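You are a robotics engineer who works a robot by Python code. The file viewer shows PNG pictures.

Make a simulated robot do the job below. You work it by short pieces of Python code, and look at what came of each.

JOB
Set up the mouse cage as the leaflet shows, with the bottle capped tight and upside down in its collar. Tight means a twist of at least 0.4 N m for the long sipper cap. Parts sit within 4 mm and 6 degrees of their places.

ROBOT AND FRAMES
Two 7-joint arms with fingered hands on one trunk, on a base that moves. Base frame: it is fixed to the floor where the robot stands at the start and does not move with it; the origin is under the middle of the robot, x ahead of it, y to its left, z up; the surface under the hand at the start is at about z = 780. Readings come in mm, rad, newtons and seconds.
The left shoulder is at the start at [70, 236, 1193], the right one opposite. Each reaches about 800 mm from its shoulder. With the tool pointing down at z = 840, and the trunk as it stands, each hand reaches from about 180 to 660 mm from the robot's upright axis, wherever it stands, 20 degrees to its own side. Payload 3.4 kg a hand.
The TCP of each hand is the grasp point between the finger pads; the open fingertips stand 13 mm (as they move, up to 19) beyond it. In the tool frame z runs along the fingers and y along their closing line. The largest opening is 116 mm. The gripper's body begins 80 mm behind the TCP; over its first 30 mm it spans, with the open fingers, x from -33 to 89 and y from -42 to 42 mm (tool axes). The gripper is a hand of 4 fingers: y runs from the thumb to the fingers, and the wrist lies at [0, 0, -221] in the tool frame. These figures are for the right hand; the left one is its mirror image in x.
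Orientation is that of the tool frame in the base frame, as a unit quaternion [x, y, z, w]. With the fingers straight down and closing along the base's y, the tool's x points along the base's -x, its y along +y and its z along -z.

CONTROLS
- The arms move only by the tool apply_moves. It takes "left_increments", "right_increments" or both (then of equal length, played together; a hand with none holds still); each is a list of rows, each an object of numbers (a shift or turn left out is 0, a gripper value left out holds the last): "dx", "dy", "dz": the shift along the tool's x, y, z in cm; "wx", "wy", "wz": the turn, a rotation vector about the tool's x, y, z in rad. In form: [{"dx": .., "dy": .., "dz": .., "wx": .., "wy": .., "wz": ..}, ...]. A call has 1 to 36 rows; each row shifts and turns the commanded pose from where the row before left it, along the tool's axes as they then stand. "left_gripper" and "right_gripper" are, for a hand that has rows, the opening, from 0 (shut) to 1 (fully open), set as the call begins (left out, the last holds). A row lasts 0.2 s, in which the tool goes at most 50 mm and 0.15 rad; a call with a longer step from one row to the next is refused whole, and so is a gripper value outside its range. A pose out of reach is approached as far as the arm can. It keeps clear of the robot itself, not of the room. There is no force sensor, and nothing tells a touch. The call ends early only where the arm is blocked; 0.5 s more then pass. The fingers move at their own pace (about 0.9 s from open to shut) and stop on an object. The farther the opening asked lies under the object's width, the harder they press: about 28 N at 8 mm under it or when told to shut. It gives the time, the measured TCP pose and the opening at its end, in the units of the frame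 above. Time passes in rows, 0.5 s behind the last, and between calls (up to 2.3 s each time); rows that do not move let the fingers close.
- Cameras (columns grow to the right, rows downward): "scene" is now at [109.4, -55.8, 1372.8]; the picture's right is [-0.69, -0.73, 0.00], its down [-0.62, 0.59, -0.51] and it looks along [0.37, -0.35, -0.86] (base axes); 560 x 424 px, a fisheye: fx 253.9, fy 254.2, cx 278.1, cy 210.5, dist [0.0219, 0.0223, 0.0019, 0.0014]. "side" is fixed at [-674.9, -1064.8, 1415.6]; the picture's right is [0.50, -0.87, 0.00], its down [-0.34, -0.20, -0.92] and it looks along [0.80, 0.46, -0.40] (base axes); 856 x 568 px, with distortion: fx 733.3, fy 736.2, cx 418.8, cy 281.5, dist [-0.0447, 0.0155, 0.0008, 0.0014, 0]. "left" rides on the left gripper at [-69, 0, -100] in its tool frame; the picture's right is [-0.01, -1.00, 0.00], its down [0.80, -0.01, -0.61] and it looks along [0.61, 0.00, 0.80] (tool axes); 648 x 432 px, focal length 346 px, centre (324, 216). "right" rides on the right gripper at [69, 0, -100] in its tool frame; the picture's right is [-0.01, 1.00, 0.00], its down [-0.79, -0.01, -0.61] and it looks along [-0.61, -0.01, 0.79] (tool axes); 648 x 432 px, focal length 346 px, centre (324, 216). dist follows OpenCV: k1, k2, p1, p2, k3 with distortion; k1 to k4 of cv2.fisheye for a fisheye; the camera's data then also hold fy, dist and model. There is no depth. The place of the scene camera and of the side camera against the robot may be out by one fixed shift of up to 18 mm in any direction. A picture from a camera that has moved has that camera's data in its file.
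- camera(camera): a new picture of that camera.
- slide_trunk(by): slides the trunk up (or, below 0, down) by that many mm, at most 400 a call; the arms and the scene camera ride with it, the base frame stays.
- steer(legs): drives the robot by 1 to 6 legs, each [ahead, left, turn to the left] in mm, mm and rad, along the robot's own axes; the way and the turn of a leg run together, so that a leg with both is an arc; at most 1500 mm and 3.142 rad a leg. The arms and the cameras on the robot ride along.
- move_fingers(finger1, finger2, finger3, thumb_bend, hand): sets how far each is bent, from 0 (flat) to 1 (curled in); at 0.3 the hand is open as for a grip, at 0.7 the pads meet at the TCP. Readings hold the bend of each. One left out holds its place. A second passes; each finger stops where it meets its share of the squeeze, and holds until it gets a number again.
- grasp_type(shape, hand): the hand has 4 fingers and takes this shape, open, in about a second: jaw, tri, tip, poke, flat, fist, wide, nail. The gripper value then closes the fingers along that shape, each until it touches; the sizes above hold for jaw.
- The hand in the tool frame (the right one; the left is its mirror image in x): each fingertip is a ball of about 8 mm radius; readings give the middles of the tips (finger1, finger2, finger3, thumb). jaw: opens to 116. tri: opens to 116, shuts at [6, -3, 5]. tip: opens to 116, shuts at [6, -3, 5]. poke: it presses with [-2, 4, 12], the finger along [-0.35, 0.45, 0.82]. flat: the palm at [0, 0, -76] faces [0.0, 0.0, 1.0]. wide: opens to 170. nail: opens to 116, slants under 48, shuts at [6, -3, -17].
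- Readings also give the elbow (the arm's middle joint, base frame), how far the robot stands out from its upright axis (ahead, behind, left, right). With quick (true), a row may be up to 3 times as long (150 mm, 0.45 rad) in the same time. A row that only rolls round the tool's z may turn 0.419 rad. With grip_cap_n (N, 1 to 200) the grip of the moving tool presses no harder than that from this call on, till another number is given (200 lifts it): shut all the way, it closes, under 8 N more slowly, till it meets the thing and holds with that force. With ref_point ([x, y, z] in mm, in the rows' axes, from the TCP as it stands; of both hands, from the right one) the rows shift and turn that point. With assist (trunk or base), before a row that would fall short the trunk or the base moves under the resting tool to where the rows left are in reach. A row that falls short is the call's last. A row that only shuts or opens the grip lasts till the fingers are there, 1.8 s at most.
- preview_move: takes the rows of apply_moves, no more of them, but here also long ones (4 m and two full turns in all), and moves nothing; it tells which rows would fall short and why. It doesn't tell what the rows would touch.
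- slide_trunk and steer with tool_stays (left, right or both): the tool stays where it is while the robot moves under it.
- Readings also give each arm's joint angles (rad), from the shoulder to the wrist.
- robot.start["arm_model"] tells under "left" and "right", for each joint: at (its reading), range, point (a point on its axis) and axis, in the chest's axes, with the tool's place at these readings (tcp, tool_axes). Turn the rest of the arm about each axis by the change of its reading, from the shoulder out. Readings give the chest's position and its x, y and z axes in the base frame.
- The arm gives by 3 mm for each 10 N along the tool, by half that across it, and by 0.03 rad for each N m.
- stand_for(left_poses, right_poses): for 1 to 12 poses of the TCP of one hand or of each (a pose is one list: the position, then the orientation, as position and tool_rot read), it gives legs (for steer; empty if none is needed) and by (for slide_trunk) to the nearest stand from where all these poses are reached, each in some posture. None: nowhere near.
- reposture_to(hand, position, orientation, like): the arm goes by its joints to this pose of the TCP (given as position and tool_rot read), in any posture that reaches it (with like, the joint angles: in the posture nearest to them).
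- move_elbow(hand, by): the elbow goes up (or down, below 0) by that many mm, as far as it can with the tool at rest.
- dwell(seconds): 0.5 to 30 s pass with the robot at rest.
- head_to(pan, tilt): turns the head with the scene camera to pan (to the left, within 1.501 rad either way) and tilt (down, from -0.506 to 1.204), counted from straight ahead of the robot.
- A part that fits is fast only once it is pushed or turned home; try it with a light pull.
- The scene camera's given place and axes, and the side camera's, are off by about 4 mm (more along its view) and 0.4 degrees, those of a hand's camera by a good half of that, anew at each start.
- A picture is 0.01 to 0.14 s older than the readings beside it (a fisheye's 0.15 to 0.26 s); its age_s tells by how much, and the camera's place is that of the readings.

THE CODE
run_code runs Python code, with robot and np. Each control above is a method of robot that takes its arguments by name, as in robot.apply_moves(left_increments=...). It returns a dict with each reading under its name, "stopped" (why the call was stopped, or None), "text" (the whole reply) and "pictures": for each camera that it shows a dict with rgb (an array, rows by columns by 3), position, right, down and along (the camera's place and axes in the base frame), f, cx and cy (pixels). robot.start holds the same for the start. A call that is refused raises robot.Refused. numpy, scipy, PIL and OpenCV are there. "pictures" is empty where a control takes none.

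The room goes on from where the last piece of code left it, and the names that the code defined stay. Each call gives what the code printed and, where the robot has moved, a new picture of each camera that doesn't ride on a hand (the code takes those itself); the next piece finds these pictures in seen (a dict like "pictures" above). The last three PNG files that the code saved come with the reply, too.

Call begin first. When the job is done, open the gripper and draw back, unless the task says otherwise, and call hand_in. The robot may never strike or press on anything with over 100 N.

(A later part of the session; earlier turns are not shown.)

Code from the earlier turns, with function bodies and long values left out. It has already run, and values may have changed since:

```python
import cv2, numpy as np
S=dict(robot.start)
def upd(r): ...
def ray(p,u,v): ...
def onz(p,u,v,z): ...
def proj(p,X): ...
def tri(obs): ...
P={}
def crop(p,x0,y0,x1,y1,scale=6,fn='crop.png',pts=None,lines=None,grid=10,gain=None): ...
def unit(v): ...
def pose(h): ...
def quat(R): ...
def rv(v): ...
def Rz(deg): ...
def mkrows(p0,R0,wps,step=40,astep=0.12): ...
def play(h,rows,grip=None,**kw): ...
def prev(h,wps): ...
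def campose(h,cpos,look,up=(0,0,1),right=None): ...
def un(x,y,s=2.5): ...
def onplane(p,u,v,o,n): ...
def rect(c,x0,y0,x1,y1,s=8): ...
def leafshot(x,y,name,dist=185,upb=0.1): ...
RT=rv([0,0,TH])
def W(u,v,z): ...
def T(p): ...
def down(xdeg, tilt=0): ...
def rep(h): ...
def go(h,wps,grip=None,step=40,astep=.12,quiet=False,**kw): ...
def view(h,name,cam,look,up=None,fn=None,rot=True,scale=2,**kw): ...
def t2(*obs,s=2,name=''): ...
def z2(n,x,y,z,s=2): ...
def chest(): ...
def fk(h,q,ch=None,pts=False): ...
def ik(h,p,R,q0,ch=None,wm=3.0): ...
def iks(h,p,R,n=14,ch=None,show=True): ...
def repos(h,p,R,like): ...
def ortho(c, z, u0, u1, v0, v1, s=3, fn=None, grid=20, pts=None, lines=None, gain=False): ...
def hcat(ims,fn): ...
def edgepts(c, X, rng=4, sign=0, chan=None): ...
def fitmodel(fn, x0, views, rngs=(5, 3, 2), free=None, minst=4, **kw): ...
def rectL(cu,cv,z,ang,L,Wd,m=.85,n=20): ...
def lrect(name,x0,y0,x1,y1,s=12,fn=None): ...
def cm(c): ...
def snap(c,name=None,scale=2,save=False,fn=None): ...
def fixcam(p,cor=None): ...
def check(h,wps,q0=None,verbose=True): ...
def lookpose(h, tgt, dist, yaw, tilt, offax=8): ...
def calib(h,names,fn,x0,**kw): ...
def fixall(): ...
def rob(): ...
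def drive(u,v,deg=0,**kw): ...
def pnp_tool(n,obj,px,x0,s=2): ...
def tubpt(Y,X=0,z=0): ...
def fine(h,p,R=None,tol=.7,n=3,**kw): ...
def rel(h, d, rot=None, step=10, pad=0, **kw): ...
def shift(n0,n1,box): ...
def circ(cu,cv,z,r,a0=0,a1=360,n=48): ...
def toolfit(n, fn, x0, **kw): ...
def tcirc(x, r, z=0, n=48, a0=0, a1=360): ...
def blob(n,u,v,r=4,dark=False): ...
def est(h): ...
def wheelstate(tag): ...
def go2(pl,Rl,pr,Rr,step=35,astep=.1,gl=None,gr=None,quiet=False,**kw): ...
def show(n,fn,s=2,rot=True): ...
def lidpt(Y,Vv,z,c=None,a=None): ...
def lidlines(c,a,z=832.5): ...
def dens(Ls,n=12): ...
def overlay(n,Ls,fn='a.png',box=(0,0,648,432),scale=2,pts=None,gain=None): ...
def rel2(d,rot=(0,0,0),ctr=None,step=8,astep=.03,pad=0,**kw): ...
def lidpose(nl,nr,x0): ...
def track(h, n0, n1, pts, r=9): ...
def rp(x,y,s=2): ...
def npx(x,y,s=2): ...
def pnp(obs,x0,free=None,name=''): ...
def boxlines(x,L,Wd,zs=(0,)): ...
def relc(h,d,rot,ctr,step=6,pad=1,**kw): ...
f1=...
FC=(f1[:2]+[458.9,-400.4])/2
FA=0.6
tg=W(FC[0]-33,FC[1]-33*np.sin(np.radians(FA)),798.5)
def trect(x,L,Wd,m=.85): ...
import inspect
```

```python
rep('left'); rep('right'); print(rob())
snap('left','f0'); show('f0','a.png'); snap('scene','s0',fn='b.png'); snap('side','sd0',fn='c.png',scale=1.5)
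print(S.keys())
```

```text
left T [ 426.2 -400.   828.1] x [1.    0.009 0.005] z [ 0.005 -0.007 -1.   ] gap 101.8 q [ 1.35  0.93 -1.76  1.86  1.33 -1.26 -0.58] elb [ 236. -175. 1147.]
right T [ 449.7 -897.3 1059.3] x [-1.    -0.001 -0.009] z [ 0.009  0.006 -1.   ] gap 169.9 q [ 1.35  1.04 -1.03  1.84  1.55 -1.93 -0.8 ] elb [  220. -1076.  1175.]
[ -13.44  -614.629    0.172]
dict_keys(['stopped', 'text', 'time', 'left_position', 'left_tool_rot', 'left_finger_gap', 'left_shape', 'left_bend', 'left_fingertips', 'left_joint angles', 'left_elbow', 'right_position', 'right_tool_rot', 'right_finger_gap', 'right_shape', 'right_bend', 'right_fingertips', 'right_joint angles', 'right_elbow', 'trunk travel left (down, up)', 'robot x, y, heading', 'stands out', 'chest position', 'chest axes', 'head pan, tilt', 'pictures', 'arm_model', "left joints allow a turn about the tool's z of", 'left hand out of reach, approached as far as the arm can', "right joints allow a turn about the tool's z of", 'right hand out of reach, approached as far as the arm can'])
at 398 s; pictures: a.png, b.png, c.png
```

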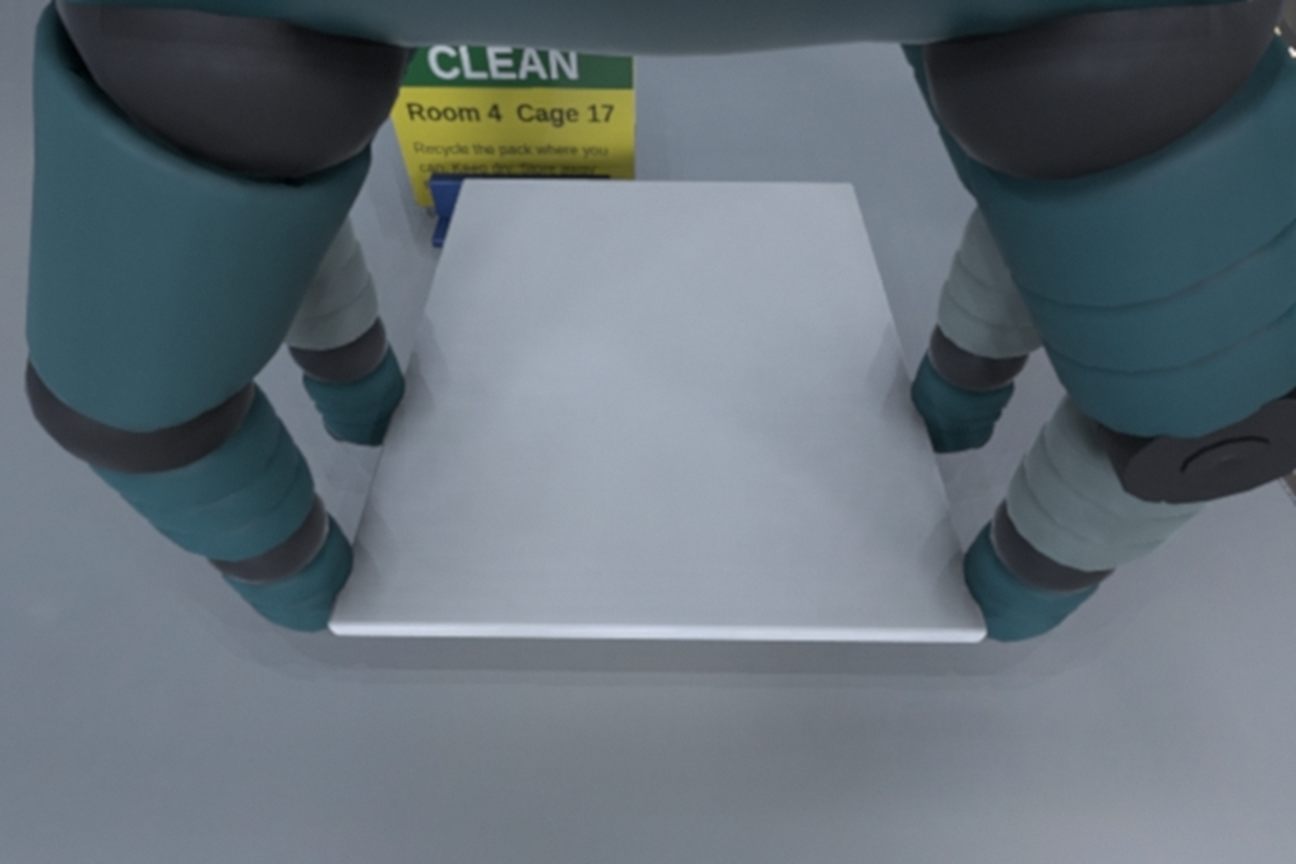

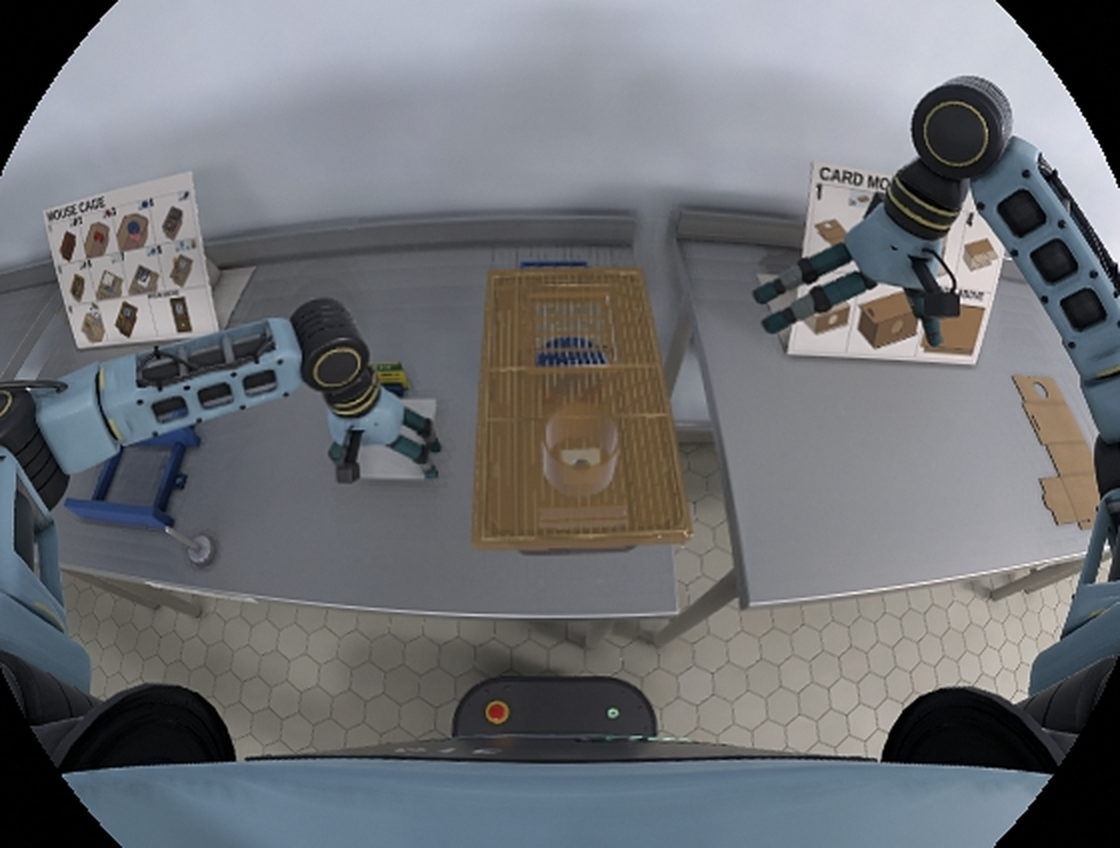

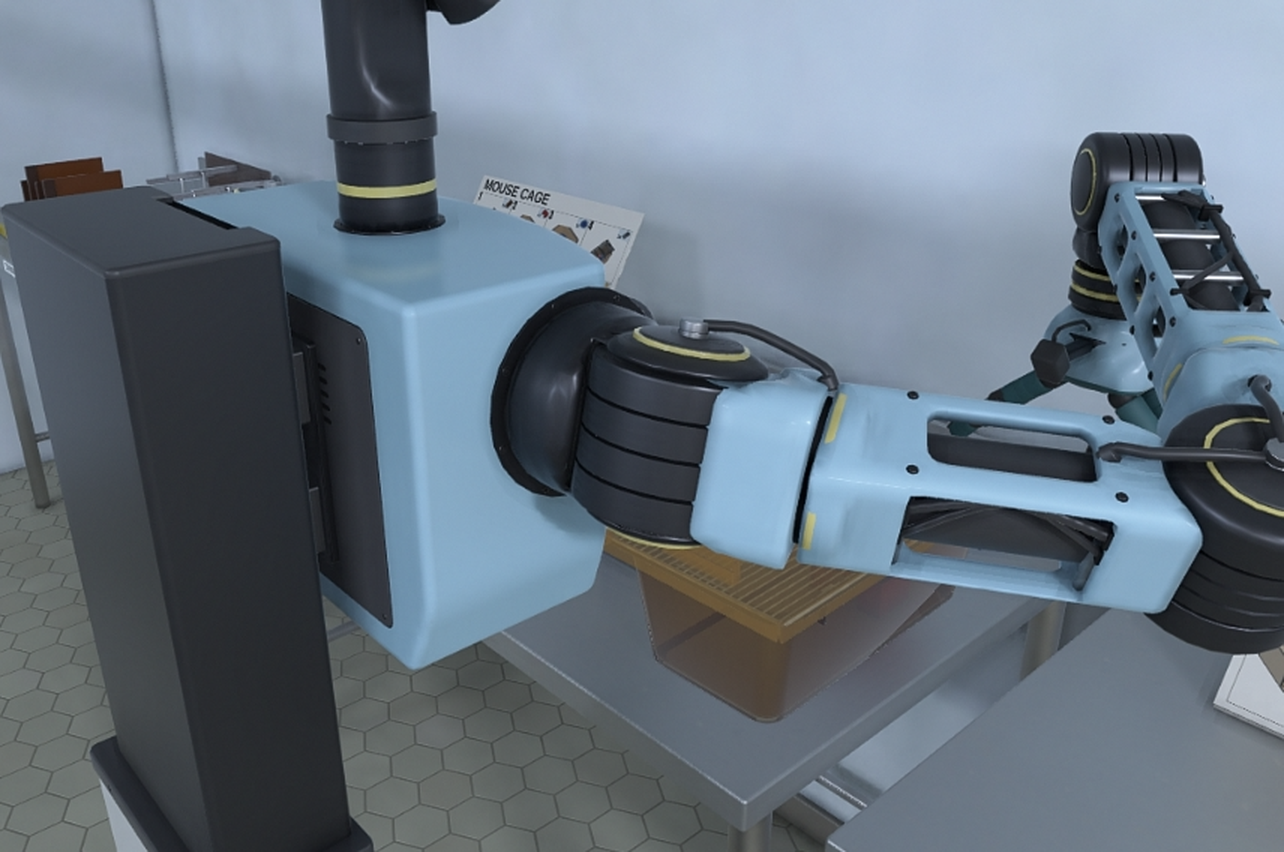

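```python
rec=np.array([551.7,-628.8,922.5,2.15])
ft=np.array([32.8,1.0,3.7,1.1,.34,-.24])
def filtpose(rec,tilt,dz=0,dX=0,dY=0):
    Rf=down(rec[3],-tilt); Rt=Rf@rv(np.radians(ft[3:6])).T
    edge=W(*(rec[:3]+Rz(rec[3])@np.array([60.2+dX,dY,dz])))
    loc=ft[:3]+rv(np.radians(ft[3:6]))@np.array([60,0,4.])
    return edge-Rt@loc,Rt
p,R=pose('left')
wp=[(W(426,-400,1000),R),filtpose(rec,11,60,-5),filtpose(rec,11,0)]
print([T(w[0]).round(1) for w in wp]); print(check('left',wp)); print(S['chest position'],S['trunk travel left (down, up)'])
go('left',wp[0],step=25)
```

```text
[array([ 426., -400., 1000.]), array([ 517.3, -628.9, 1007.9]), array([ 522.3, -628.7,  947.9])]
  chk [ 426. -400. 1000.] [ 1.75  0.99 -1.69  1.97  1.67 -1.56 -0.59] m 0.45 e 0.0
  chk [ 517. -629. 1008.] [ 1.65 -0.07 -1.62  0.73  1.83 -1.71 -0.72] m 0.29 e 0.1
  chk [ 522. -629.  948.] [ 1.52 -0.1  -1.59  0.67  1.7  -1.65 -0.76] m 0.30 e 0.1
(np.float64(0.2927186049551149), np.float64(0.08466595340491663))
[-201.4, -582.7, 1193.3] [-700.0, 240.0]
err [-0.9  0.1 -0.1] [0. 0. 0.] left T [ 425.1 -399.9  999.9] x [1.    0.009 0.005] z [ 0.005 -0.007 -1.   ] gap 101.8 q [ 1.66  1.   -1.58  1.99  1.64 -1.6  -0.58] elb [ 229. -163. 1209.]
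at 400 s; pictures: scene, side
```

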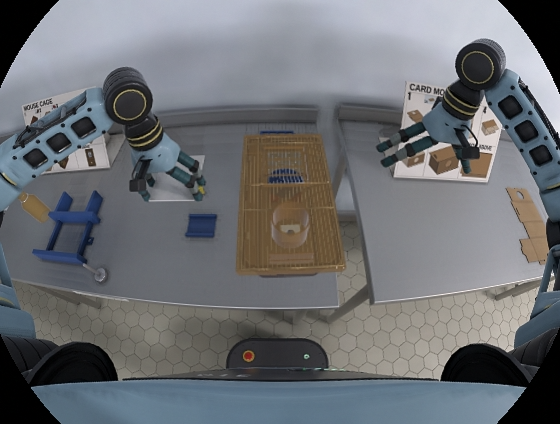

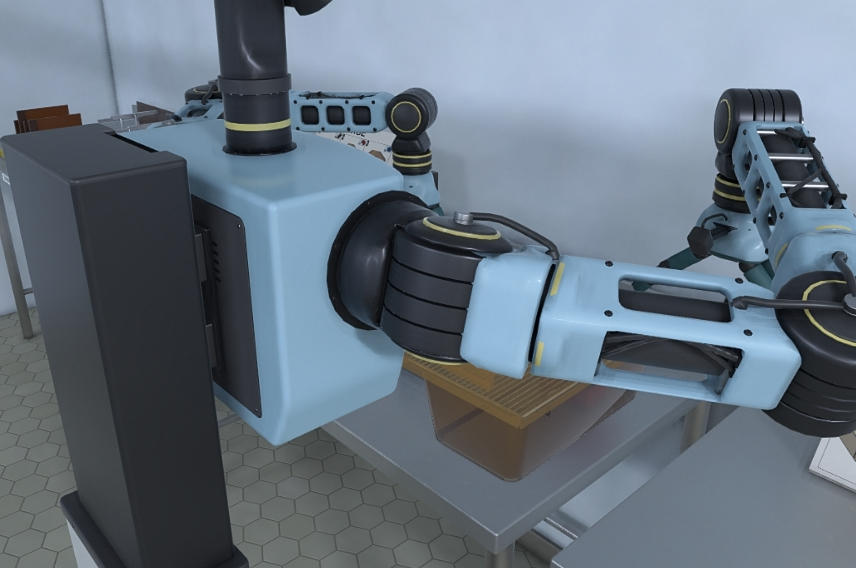

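```python
p,R=pose('left')
go('left',[(W(490,-480,1015),R),filtpose(rec,11,60,-5)],step=20,astep=.06)
go('left',filtpose(rec,11,25,-3),step=10)
snap('left','f1')
def recL(r,z,L=123,Wd=103,m=1): return rectL(r[0],r[1],z,r[3],L,Wd,m)
def filtL(n):
    t,R=P[n]['tool']; return [T(L@R.T+t) for L in trect(ft,120,100,1)]
overlay('f1',recL(rec,930.5)+filtL('f1'),'a.png')
show('f1','b.png')
```

```text
err [ 0.3 -2.  -0.9] [0.2  0.02 0.01] left T [ 517.6 -630.9 1007. ] x [ 0.98   0.033 -0.197] z [-0.196 -0.023 -0.98 ] gap 101.8 q [ 1.63 -0.06 -1.54  0.77  1.76 -1.75 -0.7 ] elb [ 331. -421. 1205.]
err [ 0.7 -0.3 -0.2] [-0.05  0.08 -0.08] left T [ 520.  -629.1  972.7] x [ 0.98   0.031 -0.198] z [-0.197 -0.027 -0.98 ] gap 101.3 q [ 1.57 -0.05 -1.55  0.77  1.72 -1.69 -0.71] elb [ 331. -420. 1188.]
at 405 s; pictures: scene, side, a.png, b.png
```

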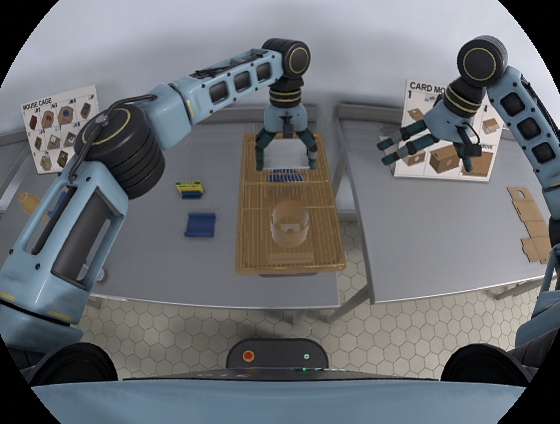

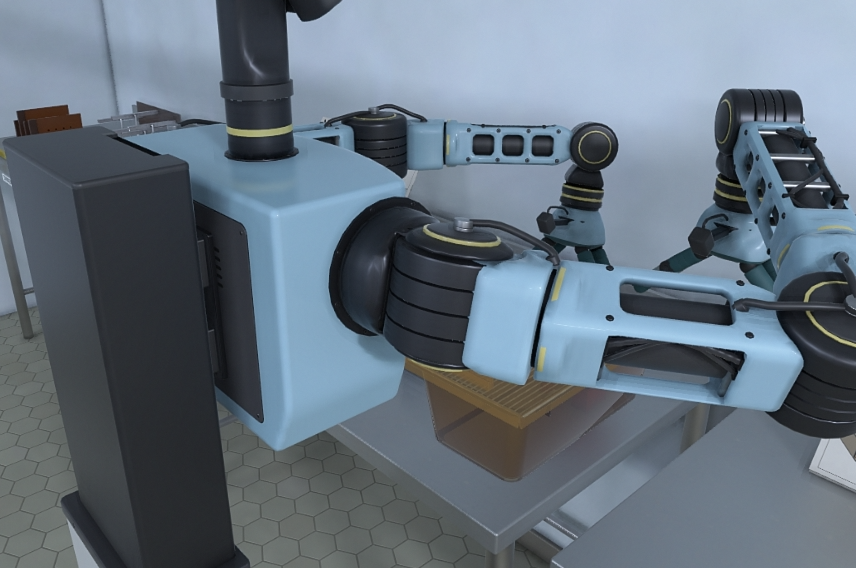

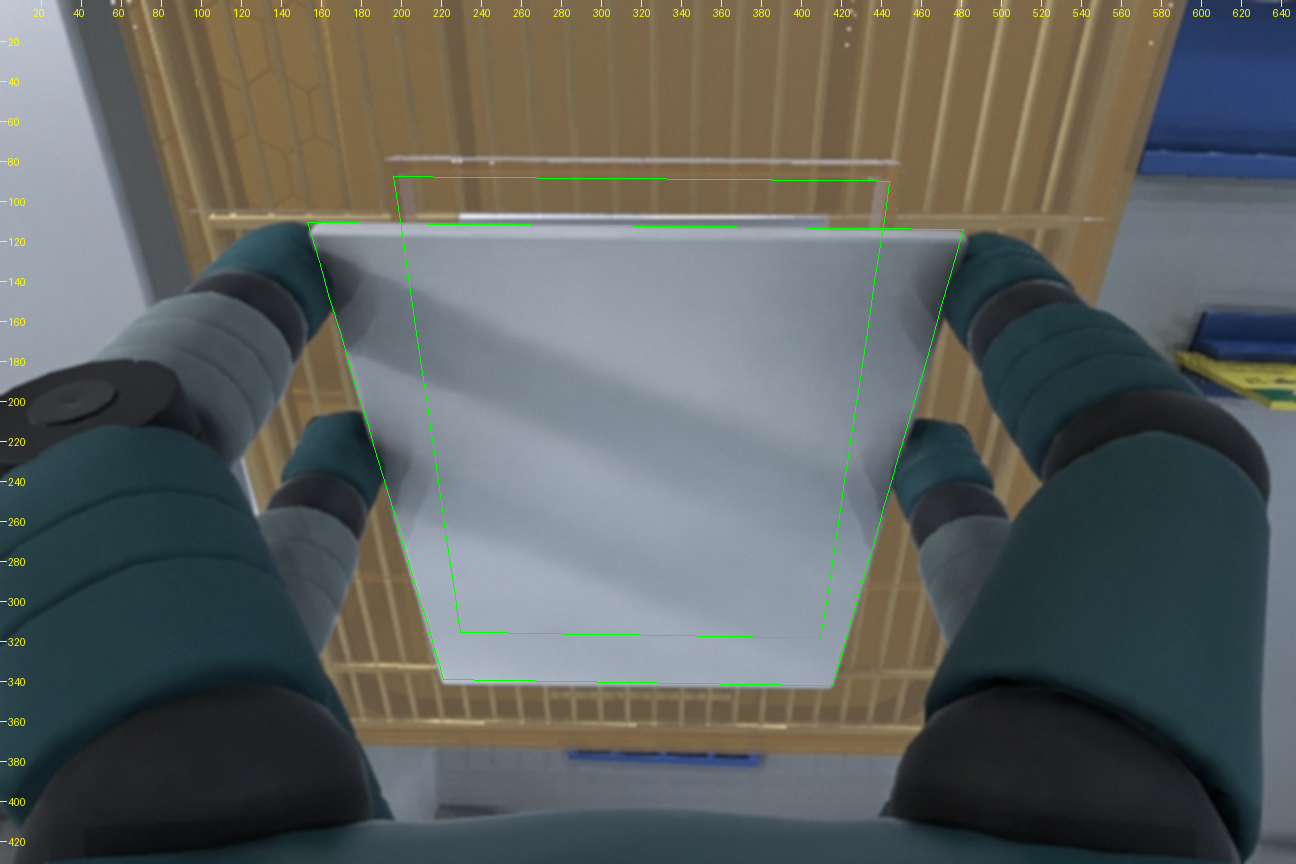

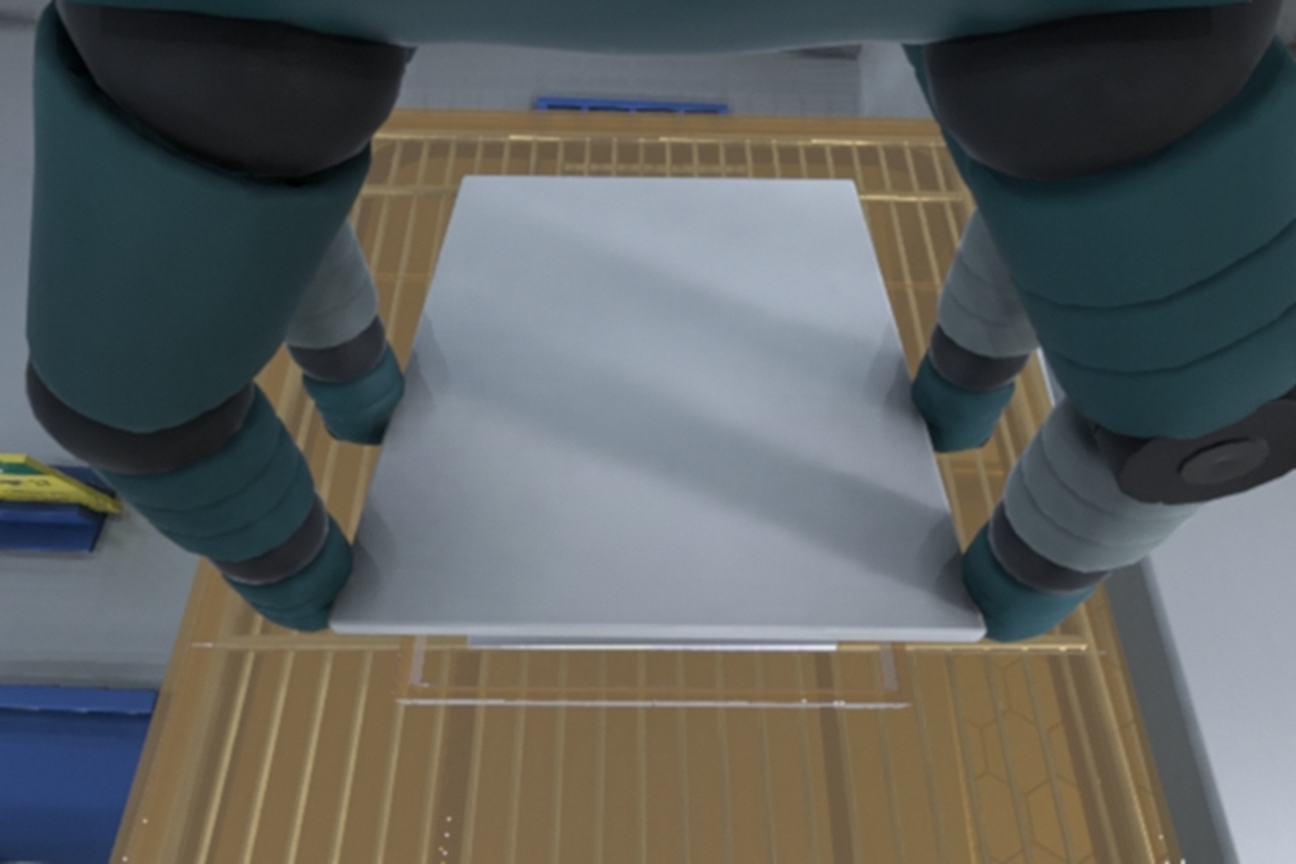

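```python
ft=toolfit('f1',lambda x:trect(x,120,100),ft)
ft0=toolfit('f0',lambda x:trect(x,120,100),ft)
for a in [((600,-690,935),230,88,70,2),((585,-690,935),240,80,65,2),((600,-660,930),250,90,72,2)]:
    w=lookpose('right',*a); print(T(w[0]).round(),T(w[1][:,2]).round(2),T(w[1][:,0]).round(2),T(w[0]+w[1]@[69,0,-100]).round(),check('right',[(W(510,-860,1060),pose('right')[1]),w]))
crop(P['f1'],180,60,460,130,5,'a.png',gain=1,lines=[proj(P['f1'],L@RT.T) for L in recL(rec,930.5)+recL(rec,930.5,129,109)])
crop(P['f1'],180,60,460,130,5,'b.png',gain=1)
```

```text
fit [32.49  0.69  2.61  0.54  0.52  0.1 ] mad 0.12 {'f1': [-0.1, 0.2, -0.0, 0.2]}
fit [32.49  0.88  3.31  0.87  0.28 -0.16] mad 0.15 {'f0': [-0.1, 0.1, -0.0, 0.2]}
  chk [ 510. -860. 1060.] [ 1.89  0.83 -1.73  1.53  1.78 -1.64 -0.87] m 0.36 e 0.0
  chk [ 597. -793.  971.] [ 1.26  0.59 -1.06  0.98  1.74 -1.48 -2.81] m 0.20 e 0.1
[ 597. -793.  971.] [ 0.02  0.57 -0.82] [-0.02 -0.82 -0.57] [ 594. -906. 1014.] (np.float64(0.19523836001310357), np.float64(0.052340896766048646))
  chk [ 510. -860. 1060.] [ 1.89  0.83 -1.73  1.53  1.78 -1.64 -0.87] m 0.36 e 0.0
  chk [ 567. -797.  984.] [ 1.29  0.78 -1.17  1.33  1.73 -1.39 -2.48] m 0.52 e 0.0
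[ 567. -797.  984.] [ 0.09  0.49 -0.87] [-0.14 -0.86 -0.49] [ 548. -905. 1037.] (np.float64(0.347731190436938), np.float64(0.026439789027311457))
  chk [ 510. -860. 1060.] [ 1.89  0.83 -1.73  1.53  1.78 -1.64 -0.87] m 0.36 e 0.0
  chk [ 601. -783.  969.] [ 1.25  0.54 -1.03  0.9   1.74 -1.5  -2.87] m 0.13 e 0.1
[ 601. -783.  969.] [-0.   0.6 -0.8] [ 0.01 -0.8  -0.6 ] [ 601. -898. 1008.] (np.float64(0.1311994426436125), np.float64(0.06193860444392806))
at 405 s; pictures: a.png, b.png
```

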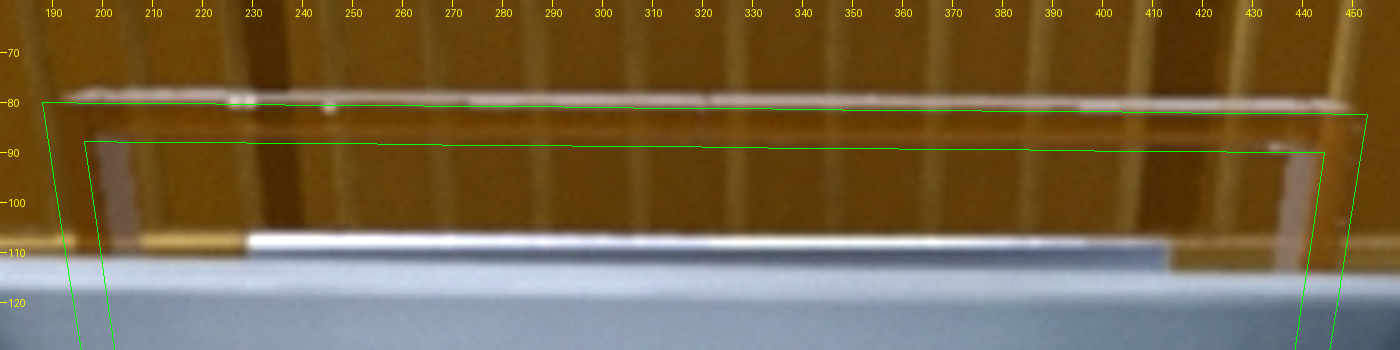

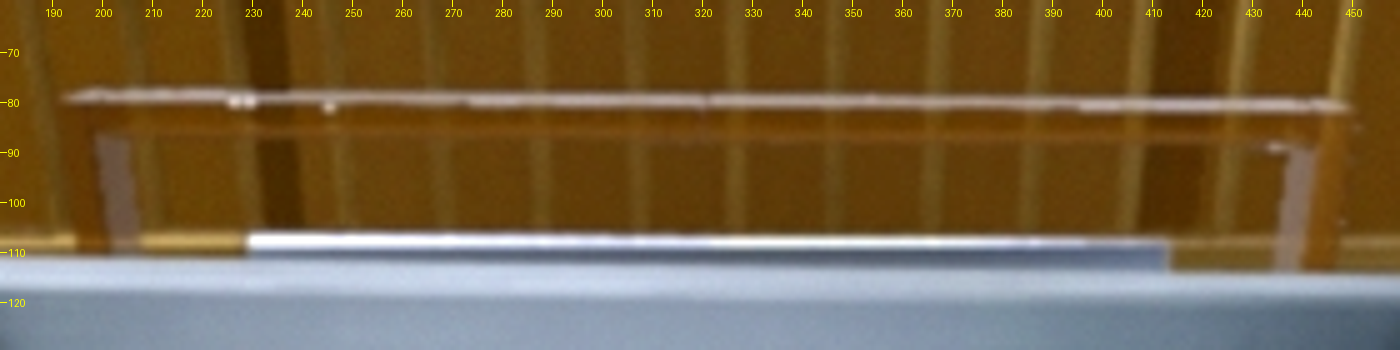

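```python
w=lookpose('right',(585,-690,935),235,82,66,2)
go('right',[(W(510,-860,1060),pose('right')[1]),w])
snap('right','r1'); snap('left','f2')
def filtT(n='left'):
    t,R=pose('left') if n=='left' else P[n]['tool']; return [T(L@R.T+t) for L in trect(ft,120,100,1)]
overlay('r1',recL(rec,930.5)+filtT('f2'),'a.png')
show('r1','b.png')
```

```text
err [ 0.7 -0.4 -2.3] [-0.09  0.38  0.25] right T [ 571.9 -794.1  977.8] x [-0.112 -0.854 -0.508] z [ 0.063  0.504 -0.862] gap 169.9 q [ 1.2   0.73 -1.04  1.29  1.66 -1.44 -2.54] elb [  271. -1015.  1129.]
at 409 s; pictures: scene, side, a.png, b.png
```

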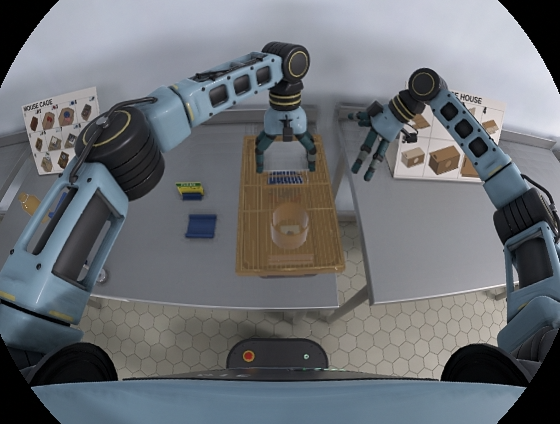

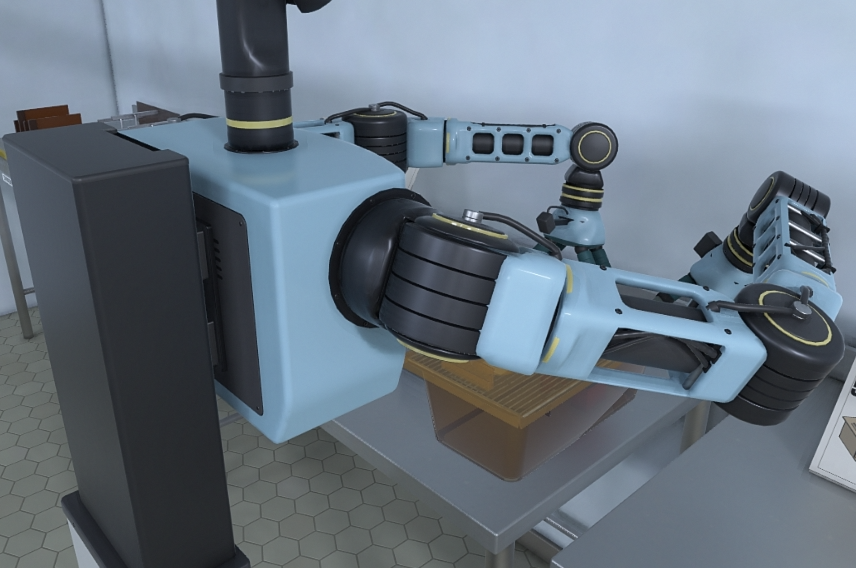

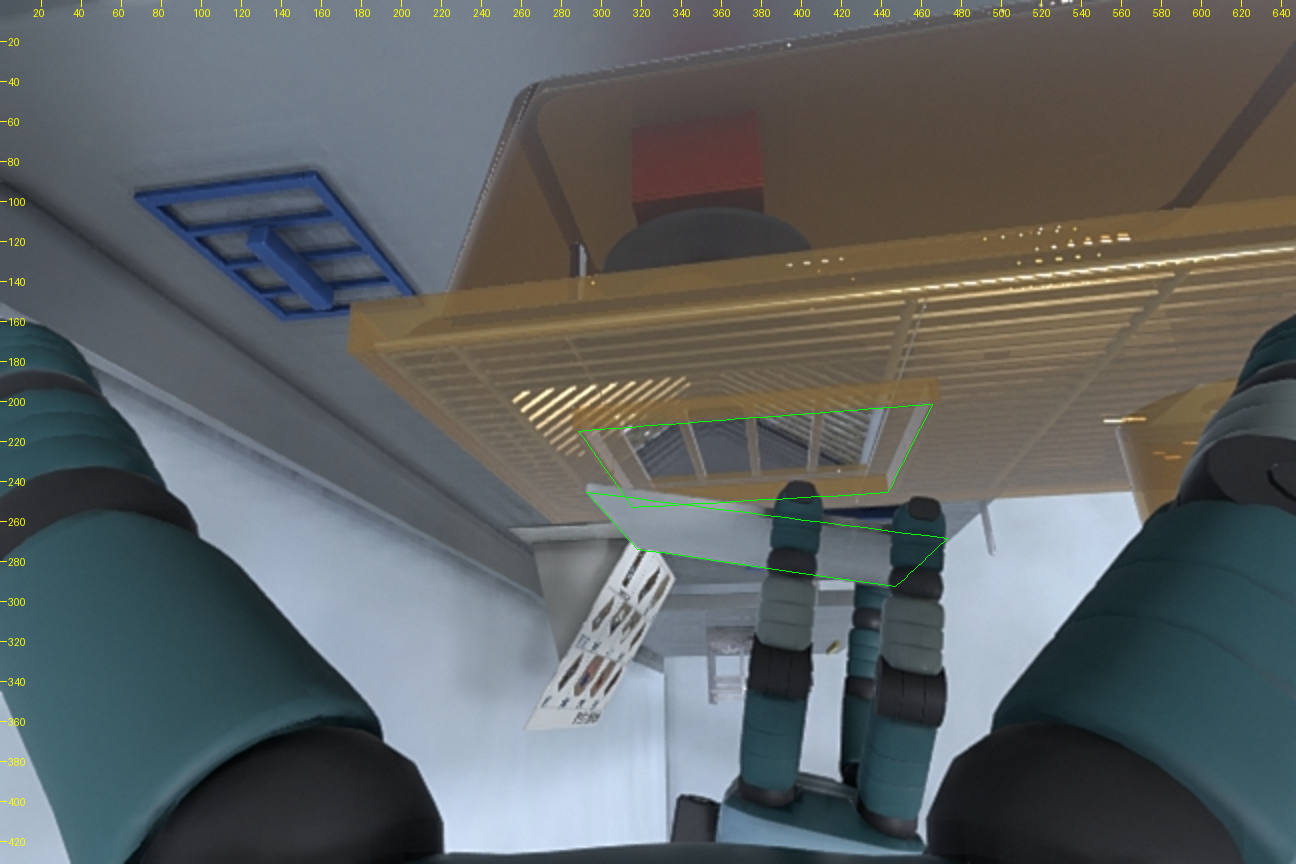

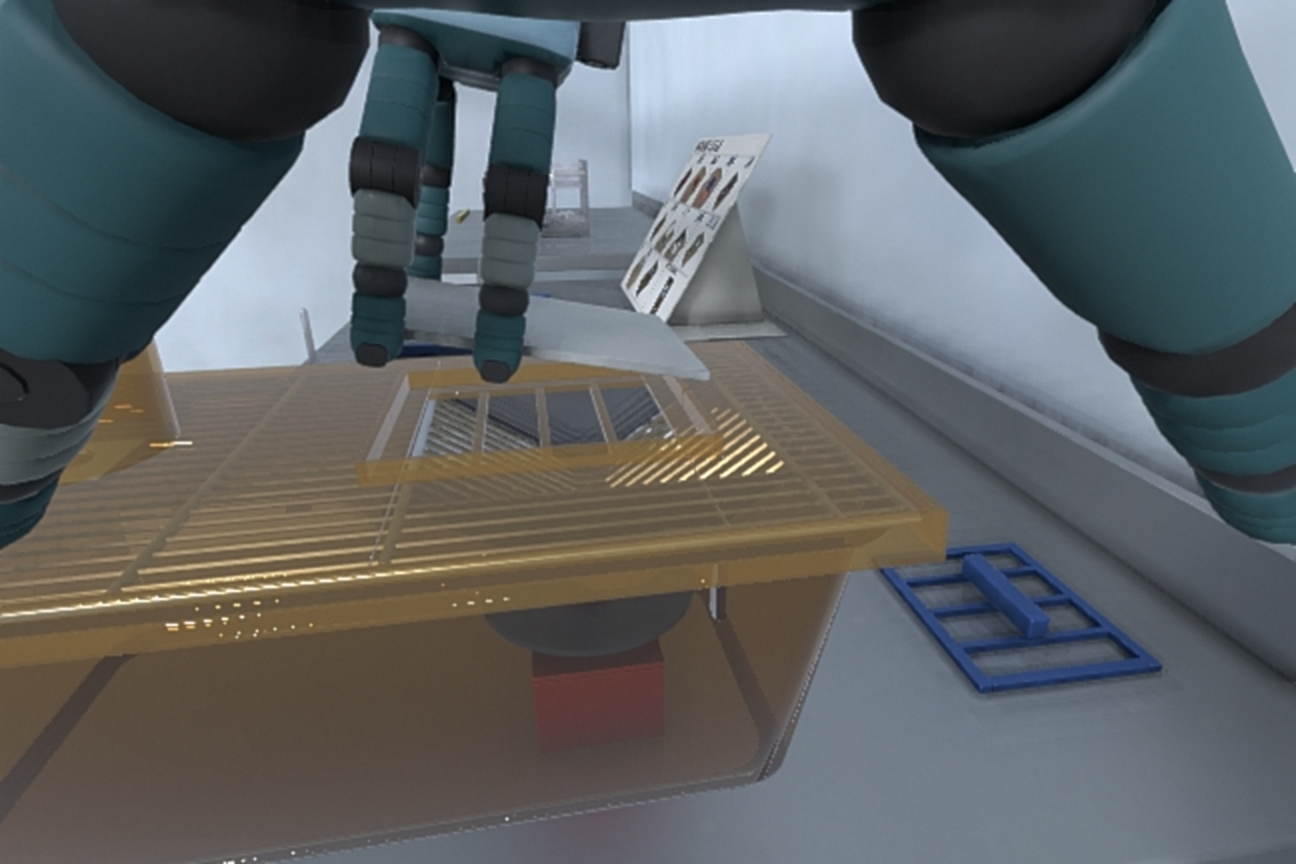

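```python
def ov(n,Ls,box,s,fn,gain=1,rot=False): 
    return crop(P[n],*box,s,fn,gain=gain,lines=[proj(P[n],np.array(L)@RT.T) for L in Ls])
ov('r1',recL(rec,930.5)+filtT('f2'),(270,175,490,300),6,'a.png')
ov('r1',[],(270,175,490,300),6,'b.png')
```

```text
at 409 s; pictures: a.png, b.png
```

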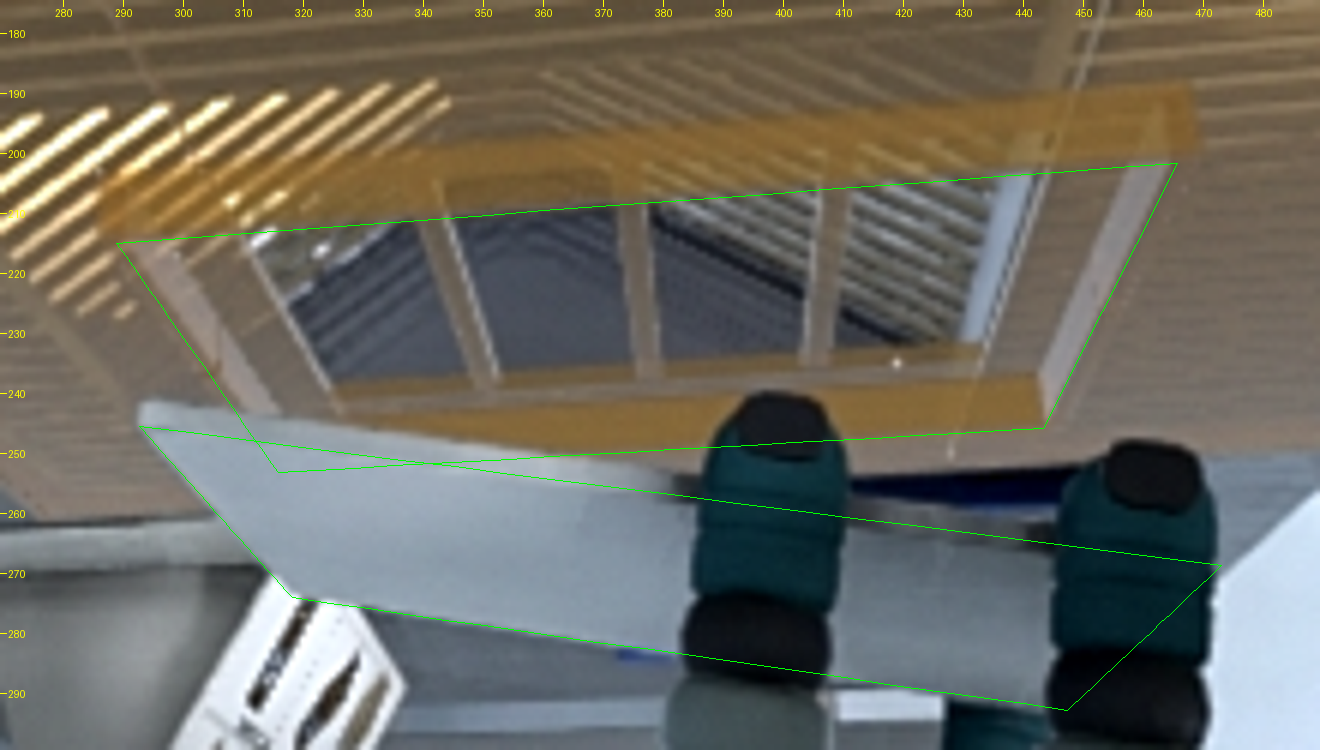

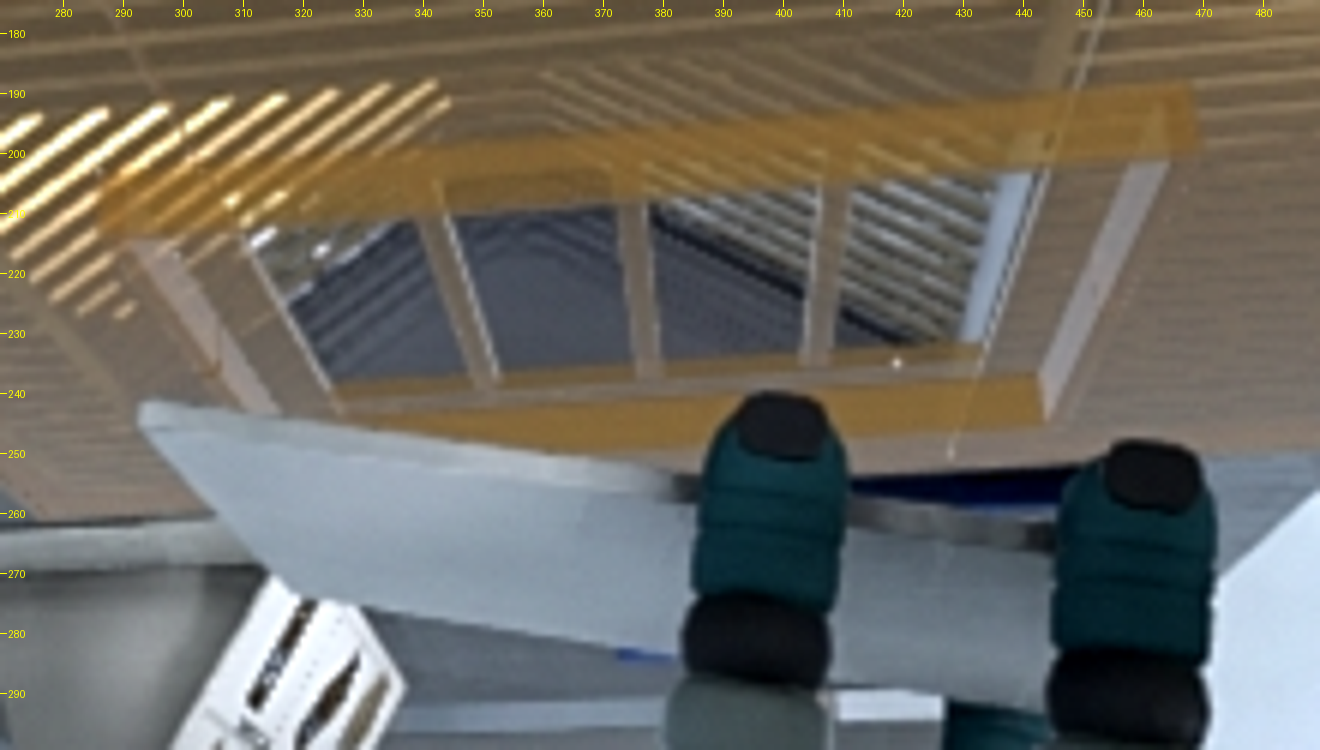

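```python
def filtpose(rec,tilt,dz=0,dX=0,dY=0):
    Rf=down(rec[3],-tilt); Rt=Rf@rv(np.radians(ft[3:6])).T
    edge=W(*(rec[:3]+Rz(rec[3])@np.array([60+dX,dY,dz])))
    loc=ft[:3]+rv(np.radians(ft[3:6]))@np.array([60,0,3.])
    return edge-Rt@loc,Rt
rec=np.array([551.6,-628.8,922.3,2.15])
w=filtpose(rec,12,11,-3); go('left',w,step=6); fine('left',*w)
snap('right','r2'); snap('left','f3')
ov('r2',recL(rec,930.3,122,102)+filtT('f3'),(270,175,490,300),6,'a.png')
ov('f3',recL(rec,930.3,122,102)+filtT('f3'),(130,60,510,380),3,'b.png',gain=None)
ov('f3',[],(190,290,450,370),5,'c.png')
```

```text
err [-0.2  1.1 -0.2] [ 0.1   0.06 -0.29] left T [ 519.2 -628.3  958.1] x [ 0.975  0.034 -0.218] z [-0.217 -0.015 -0.976] gap 101.3 q [ 1.53 -0.09 -1.57  0.7   1.71 -1.69 -0.74] elb [ 327. -431. 1186.]
fine err [ 1.8 -0.2 -0.1] [-0.21 -0.11 -0.14]
at 412 s; pictures: scene, side, a.png, b.png, c.png
```

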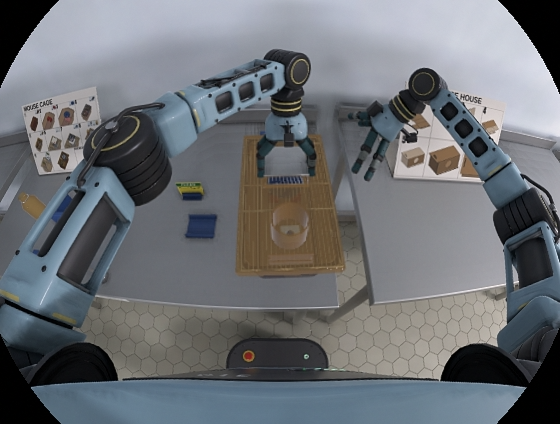

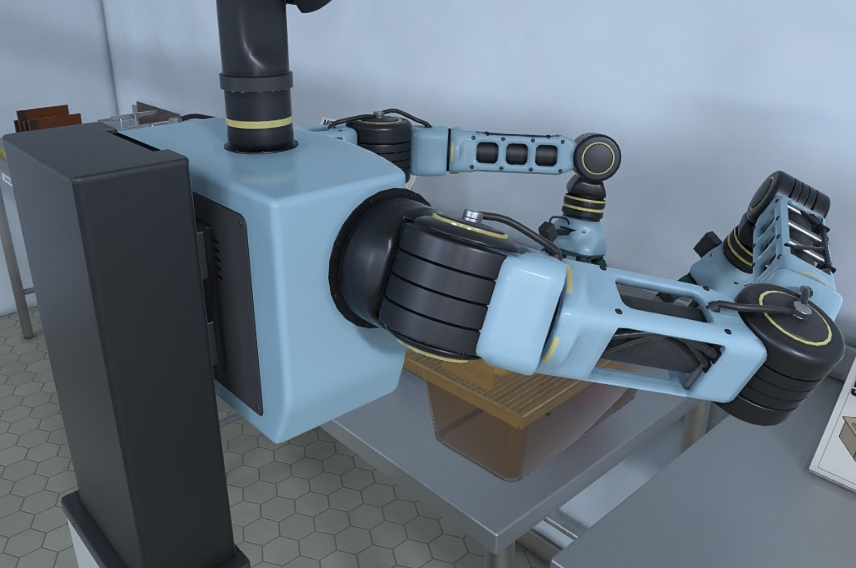

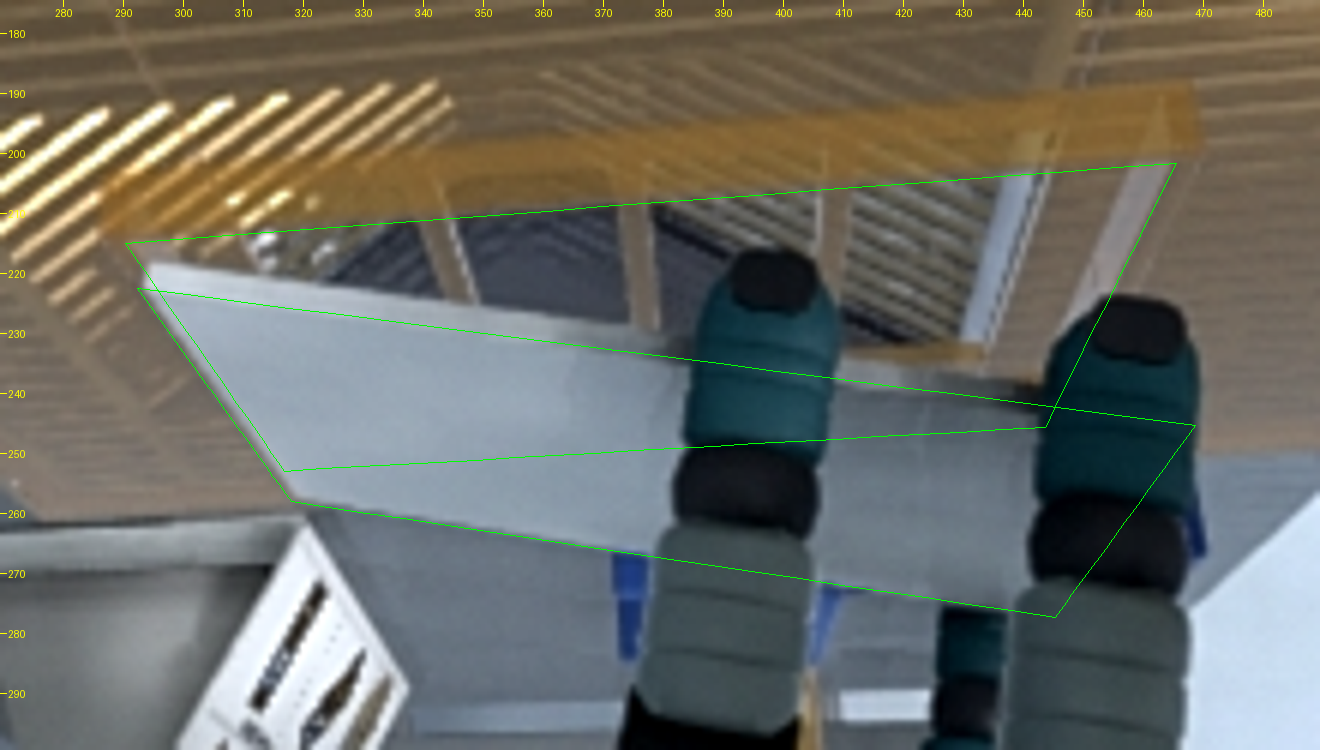

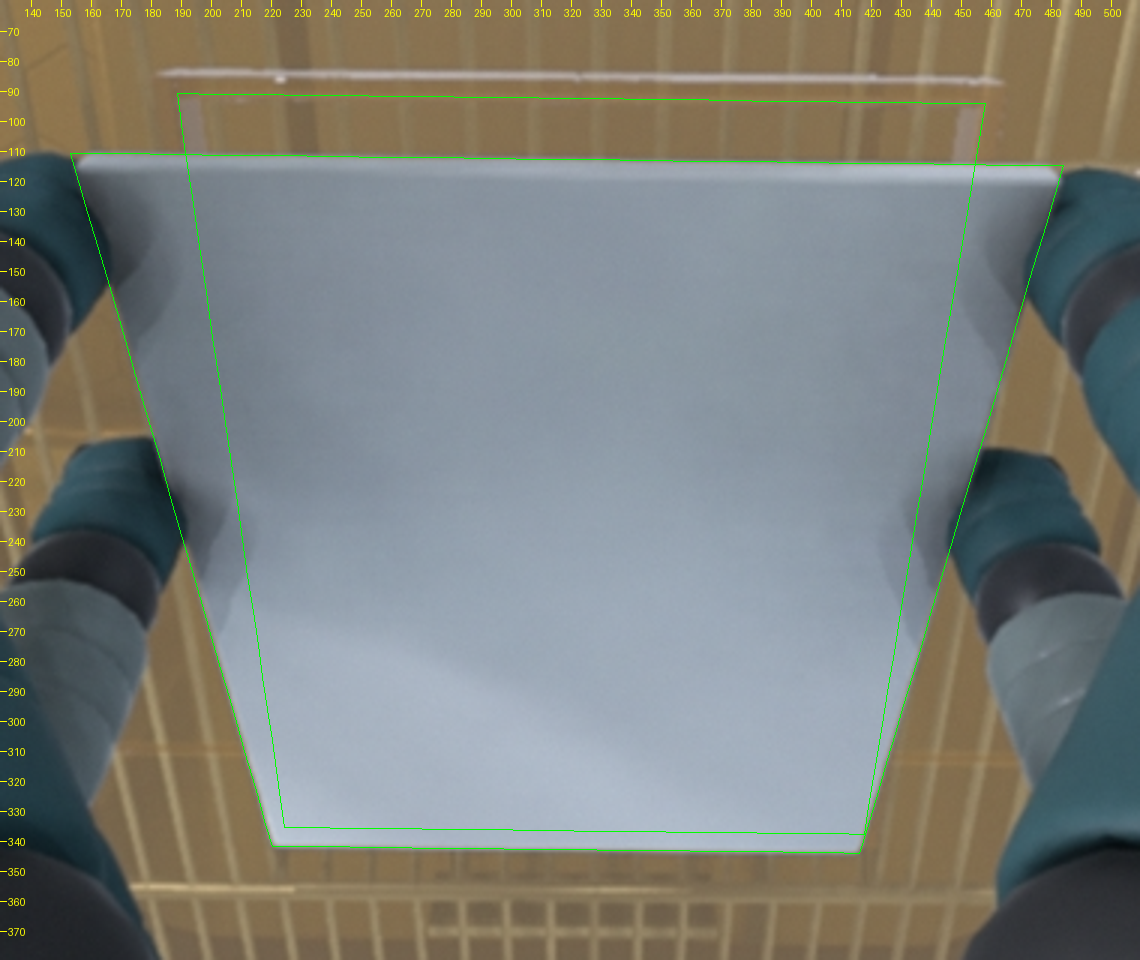

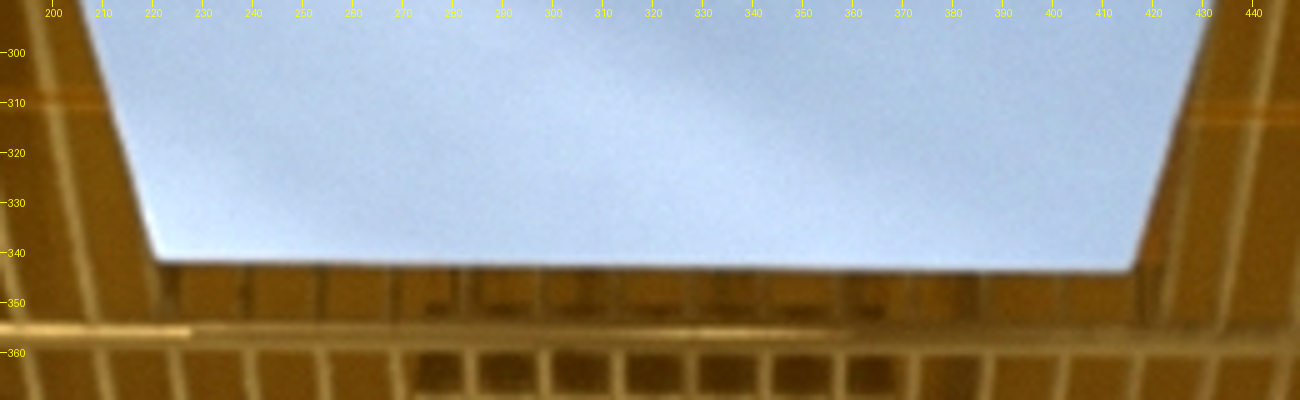

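```python
def frel(n):
    t,R=P[n]['tool']; Rf=rv(np.radians(ft[3:6]))
    out=[]
    for q in [(60,-50,3),(60,50,3),(-60,-50,3),(-60,50,3)]:
        X=T(t+R@(ft[:3]+Rf@np.array(q,float))); out.append(Rz(-rec[3])@(X-rec[:3]))
    out=np.array(out); print('corners in recess frame\n',out.round(1)); return out
ft=toolfit('f3',lambda x:trect(x,120,100),ft)
o=frel('f3'); print(T(P['f3']['tool'][0]),T(pose('left')[0]))
```

```text
fit [32.6   0.67  2.77  0.59  0.67  0.09] mad 0.13 {'f3': [-0.0, 0.1, -0.0, 0.1]}
corners in recess frame
 [[ 58.9  48.7  11.1]
 [ 58.8 -51.3  11.1]
 [-58.6  48.9  35.3]
 [-58.8 -51.1  35.4]]
[ 521.044 -630.447  958.094] [ 521.181 -629.511  958.2  ]
at 412 s; pictures: none, as the robot has not moved
```

```python
rel('left',(-1.5,1.2,0),pad=1); snap('left','f4'); frel('f4')
rel('left',(0,0,-2),pad=1); snap('left','f4'); frel('f4')
snap('right','r3')
ov('r3',[],(270,175,490,300),6,'a.png')
ov('f4',recL(rec,930.3,122,102)+filtT('f4'),(130,60,510,380),3,'b.png',gain=None)
```

```text
rel [-1.5  1.2  0. ] -> [-2.7  0.8 -0.3] at [ 518.5 -628.7  957.9] rot [ 0.01 -0.12 -0.11] gap 101.3
corners in recess frame
 [[ 56.4  50.3  11.4]
 [ 56.1 -49.7  11.5]
 [-61.1  50.7  35.4]
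 [-61.5 -49.3  35.6]]
rel [ 0  0 -2] -> [ 0.5  0.1 -0.4] at [ 519.  -628.7  957.5] rot [-0.02  0.11  0.  ] gap 101.3
corners in recess frame
 [[ 56.6  49.9   9.9]
 [ 56.3 -50.1  10.1]
 [-60.9  50.3  34.3]
 [-61.2 -49.7  34.5]]
at 413 s; pictures: scene, side, a.png, b.png
```

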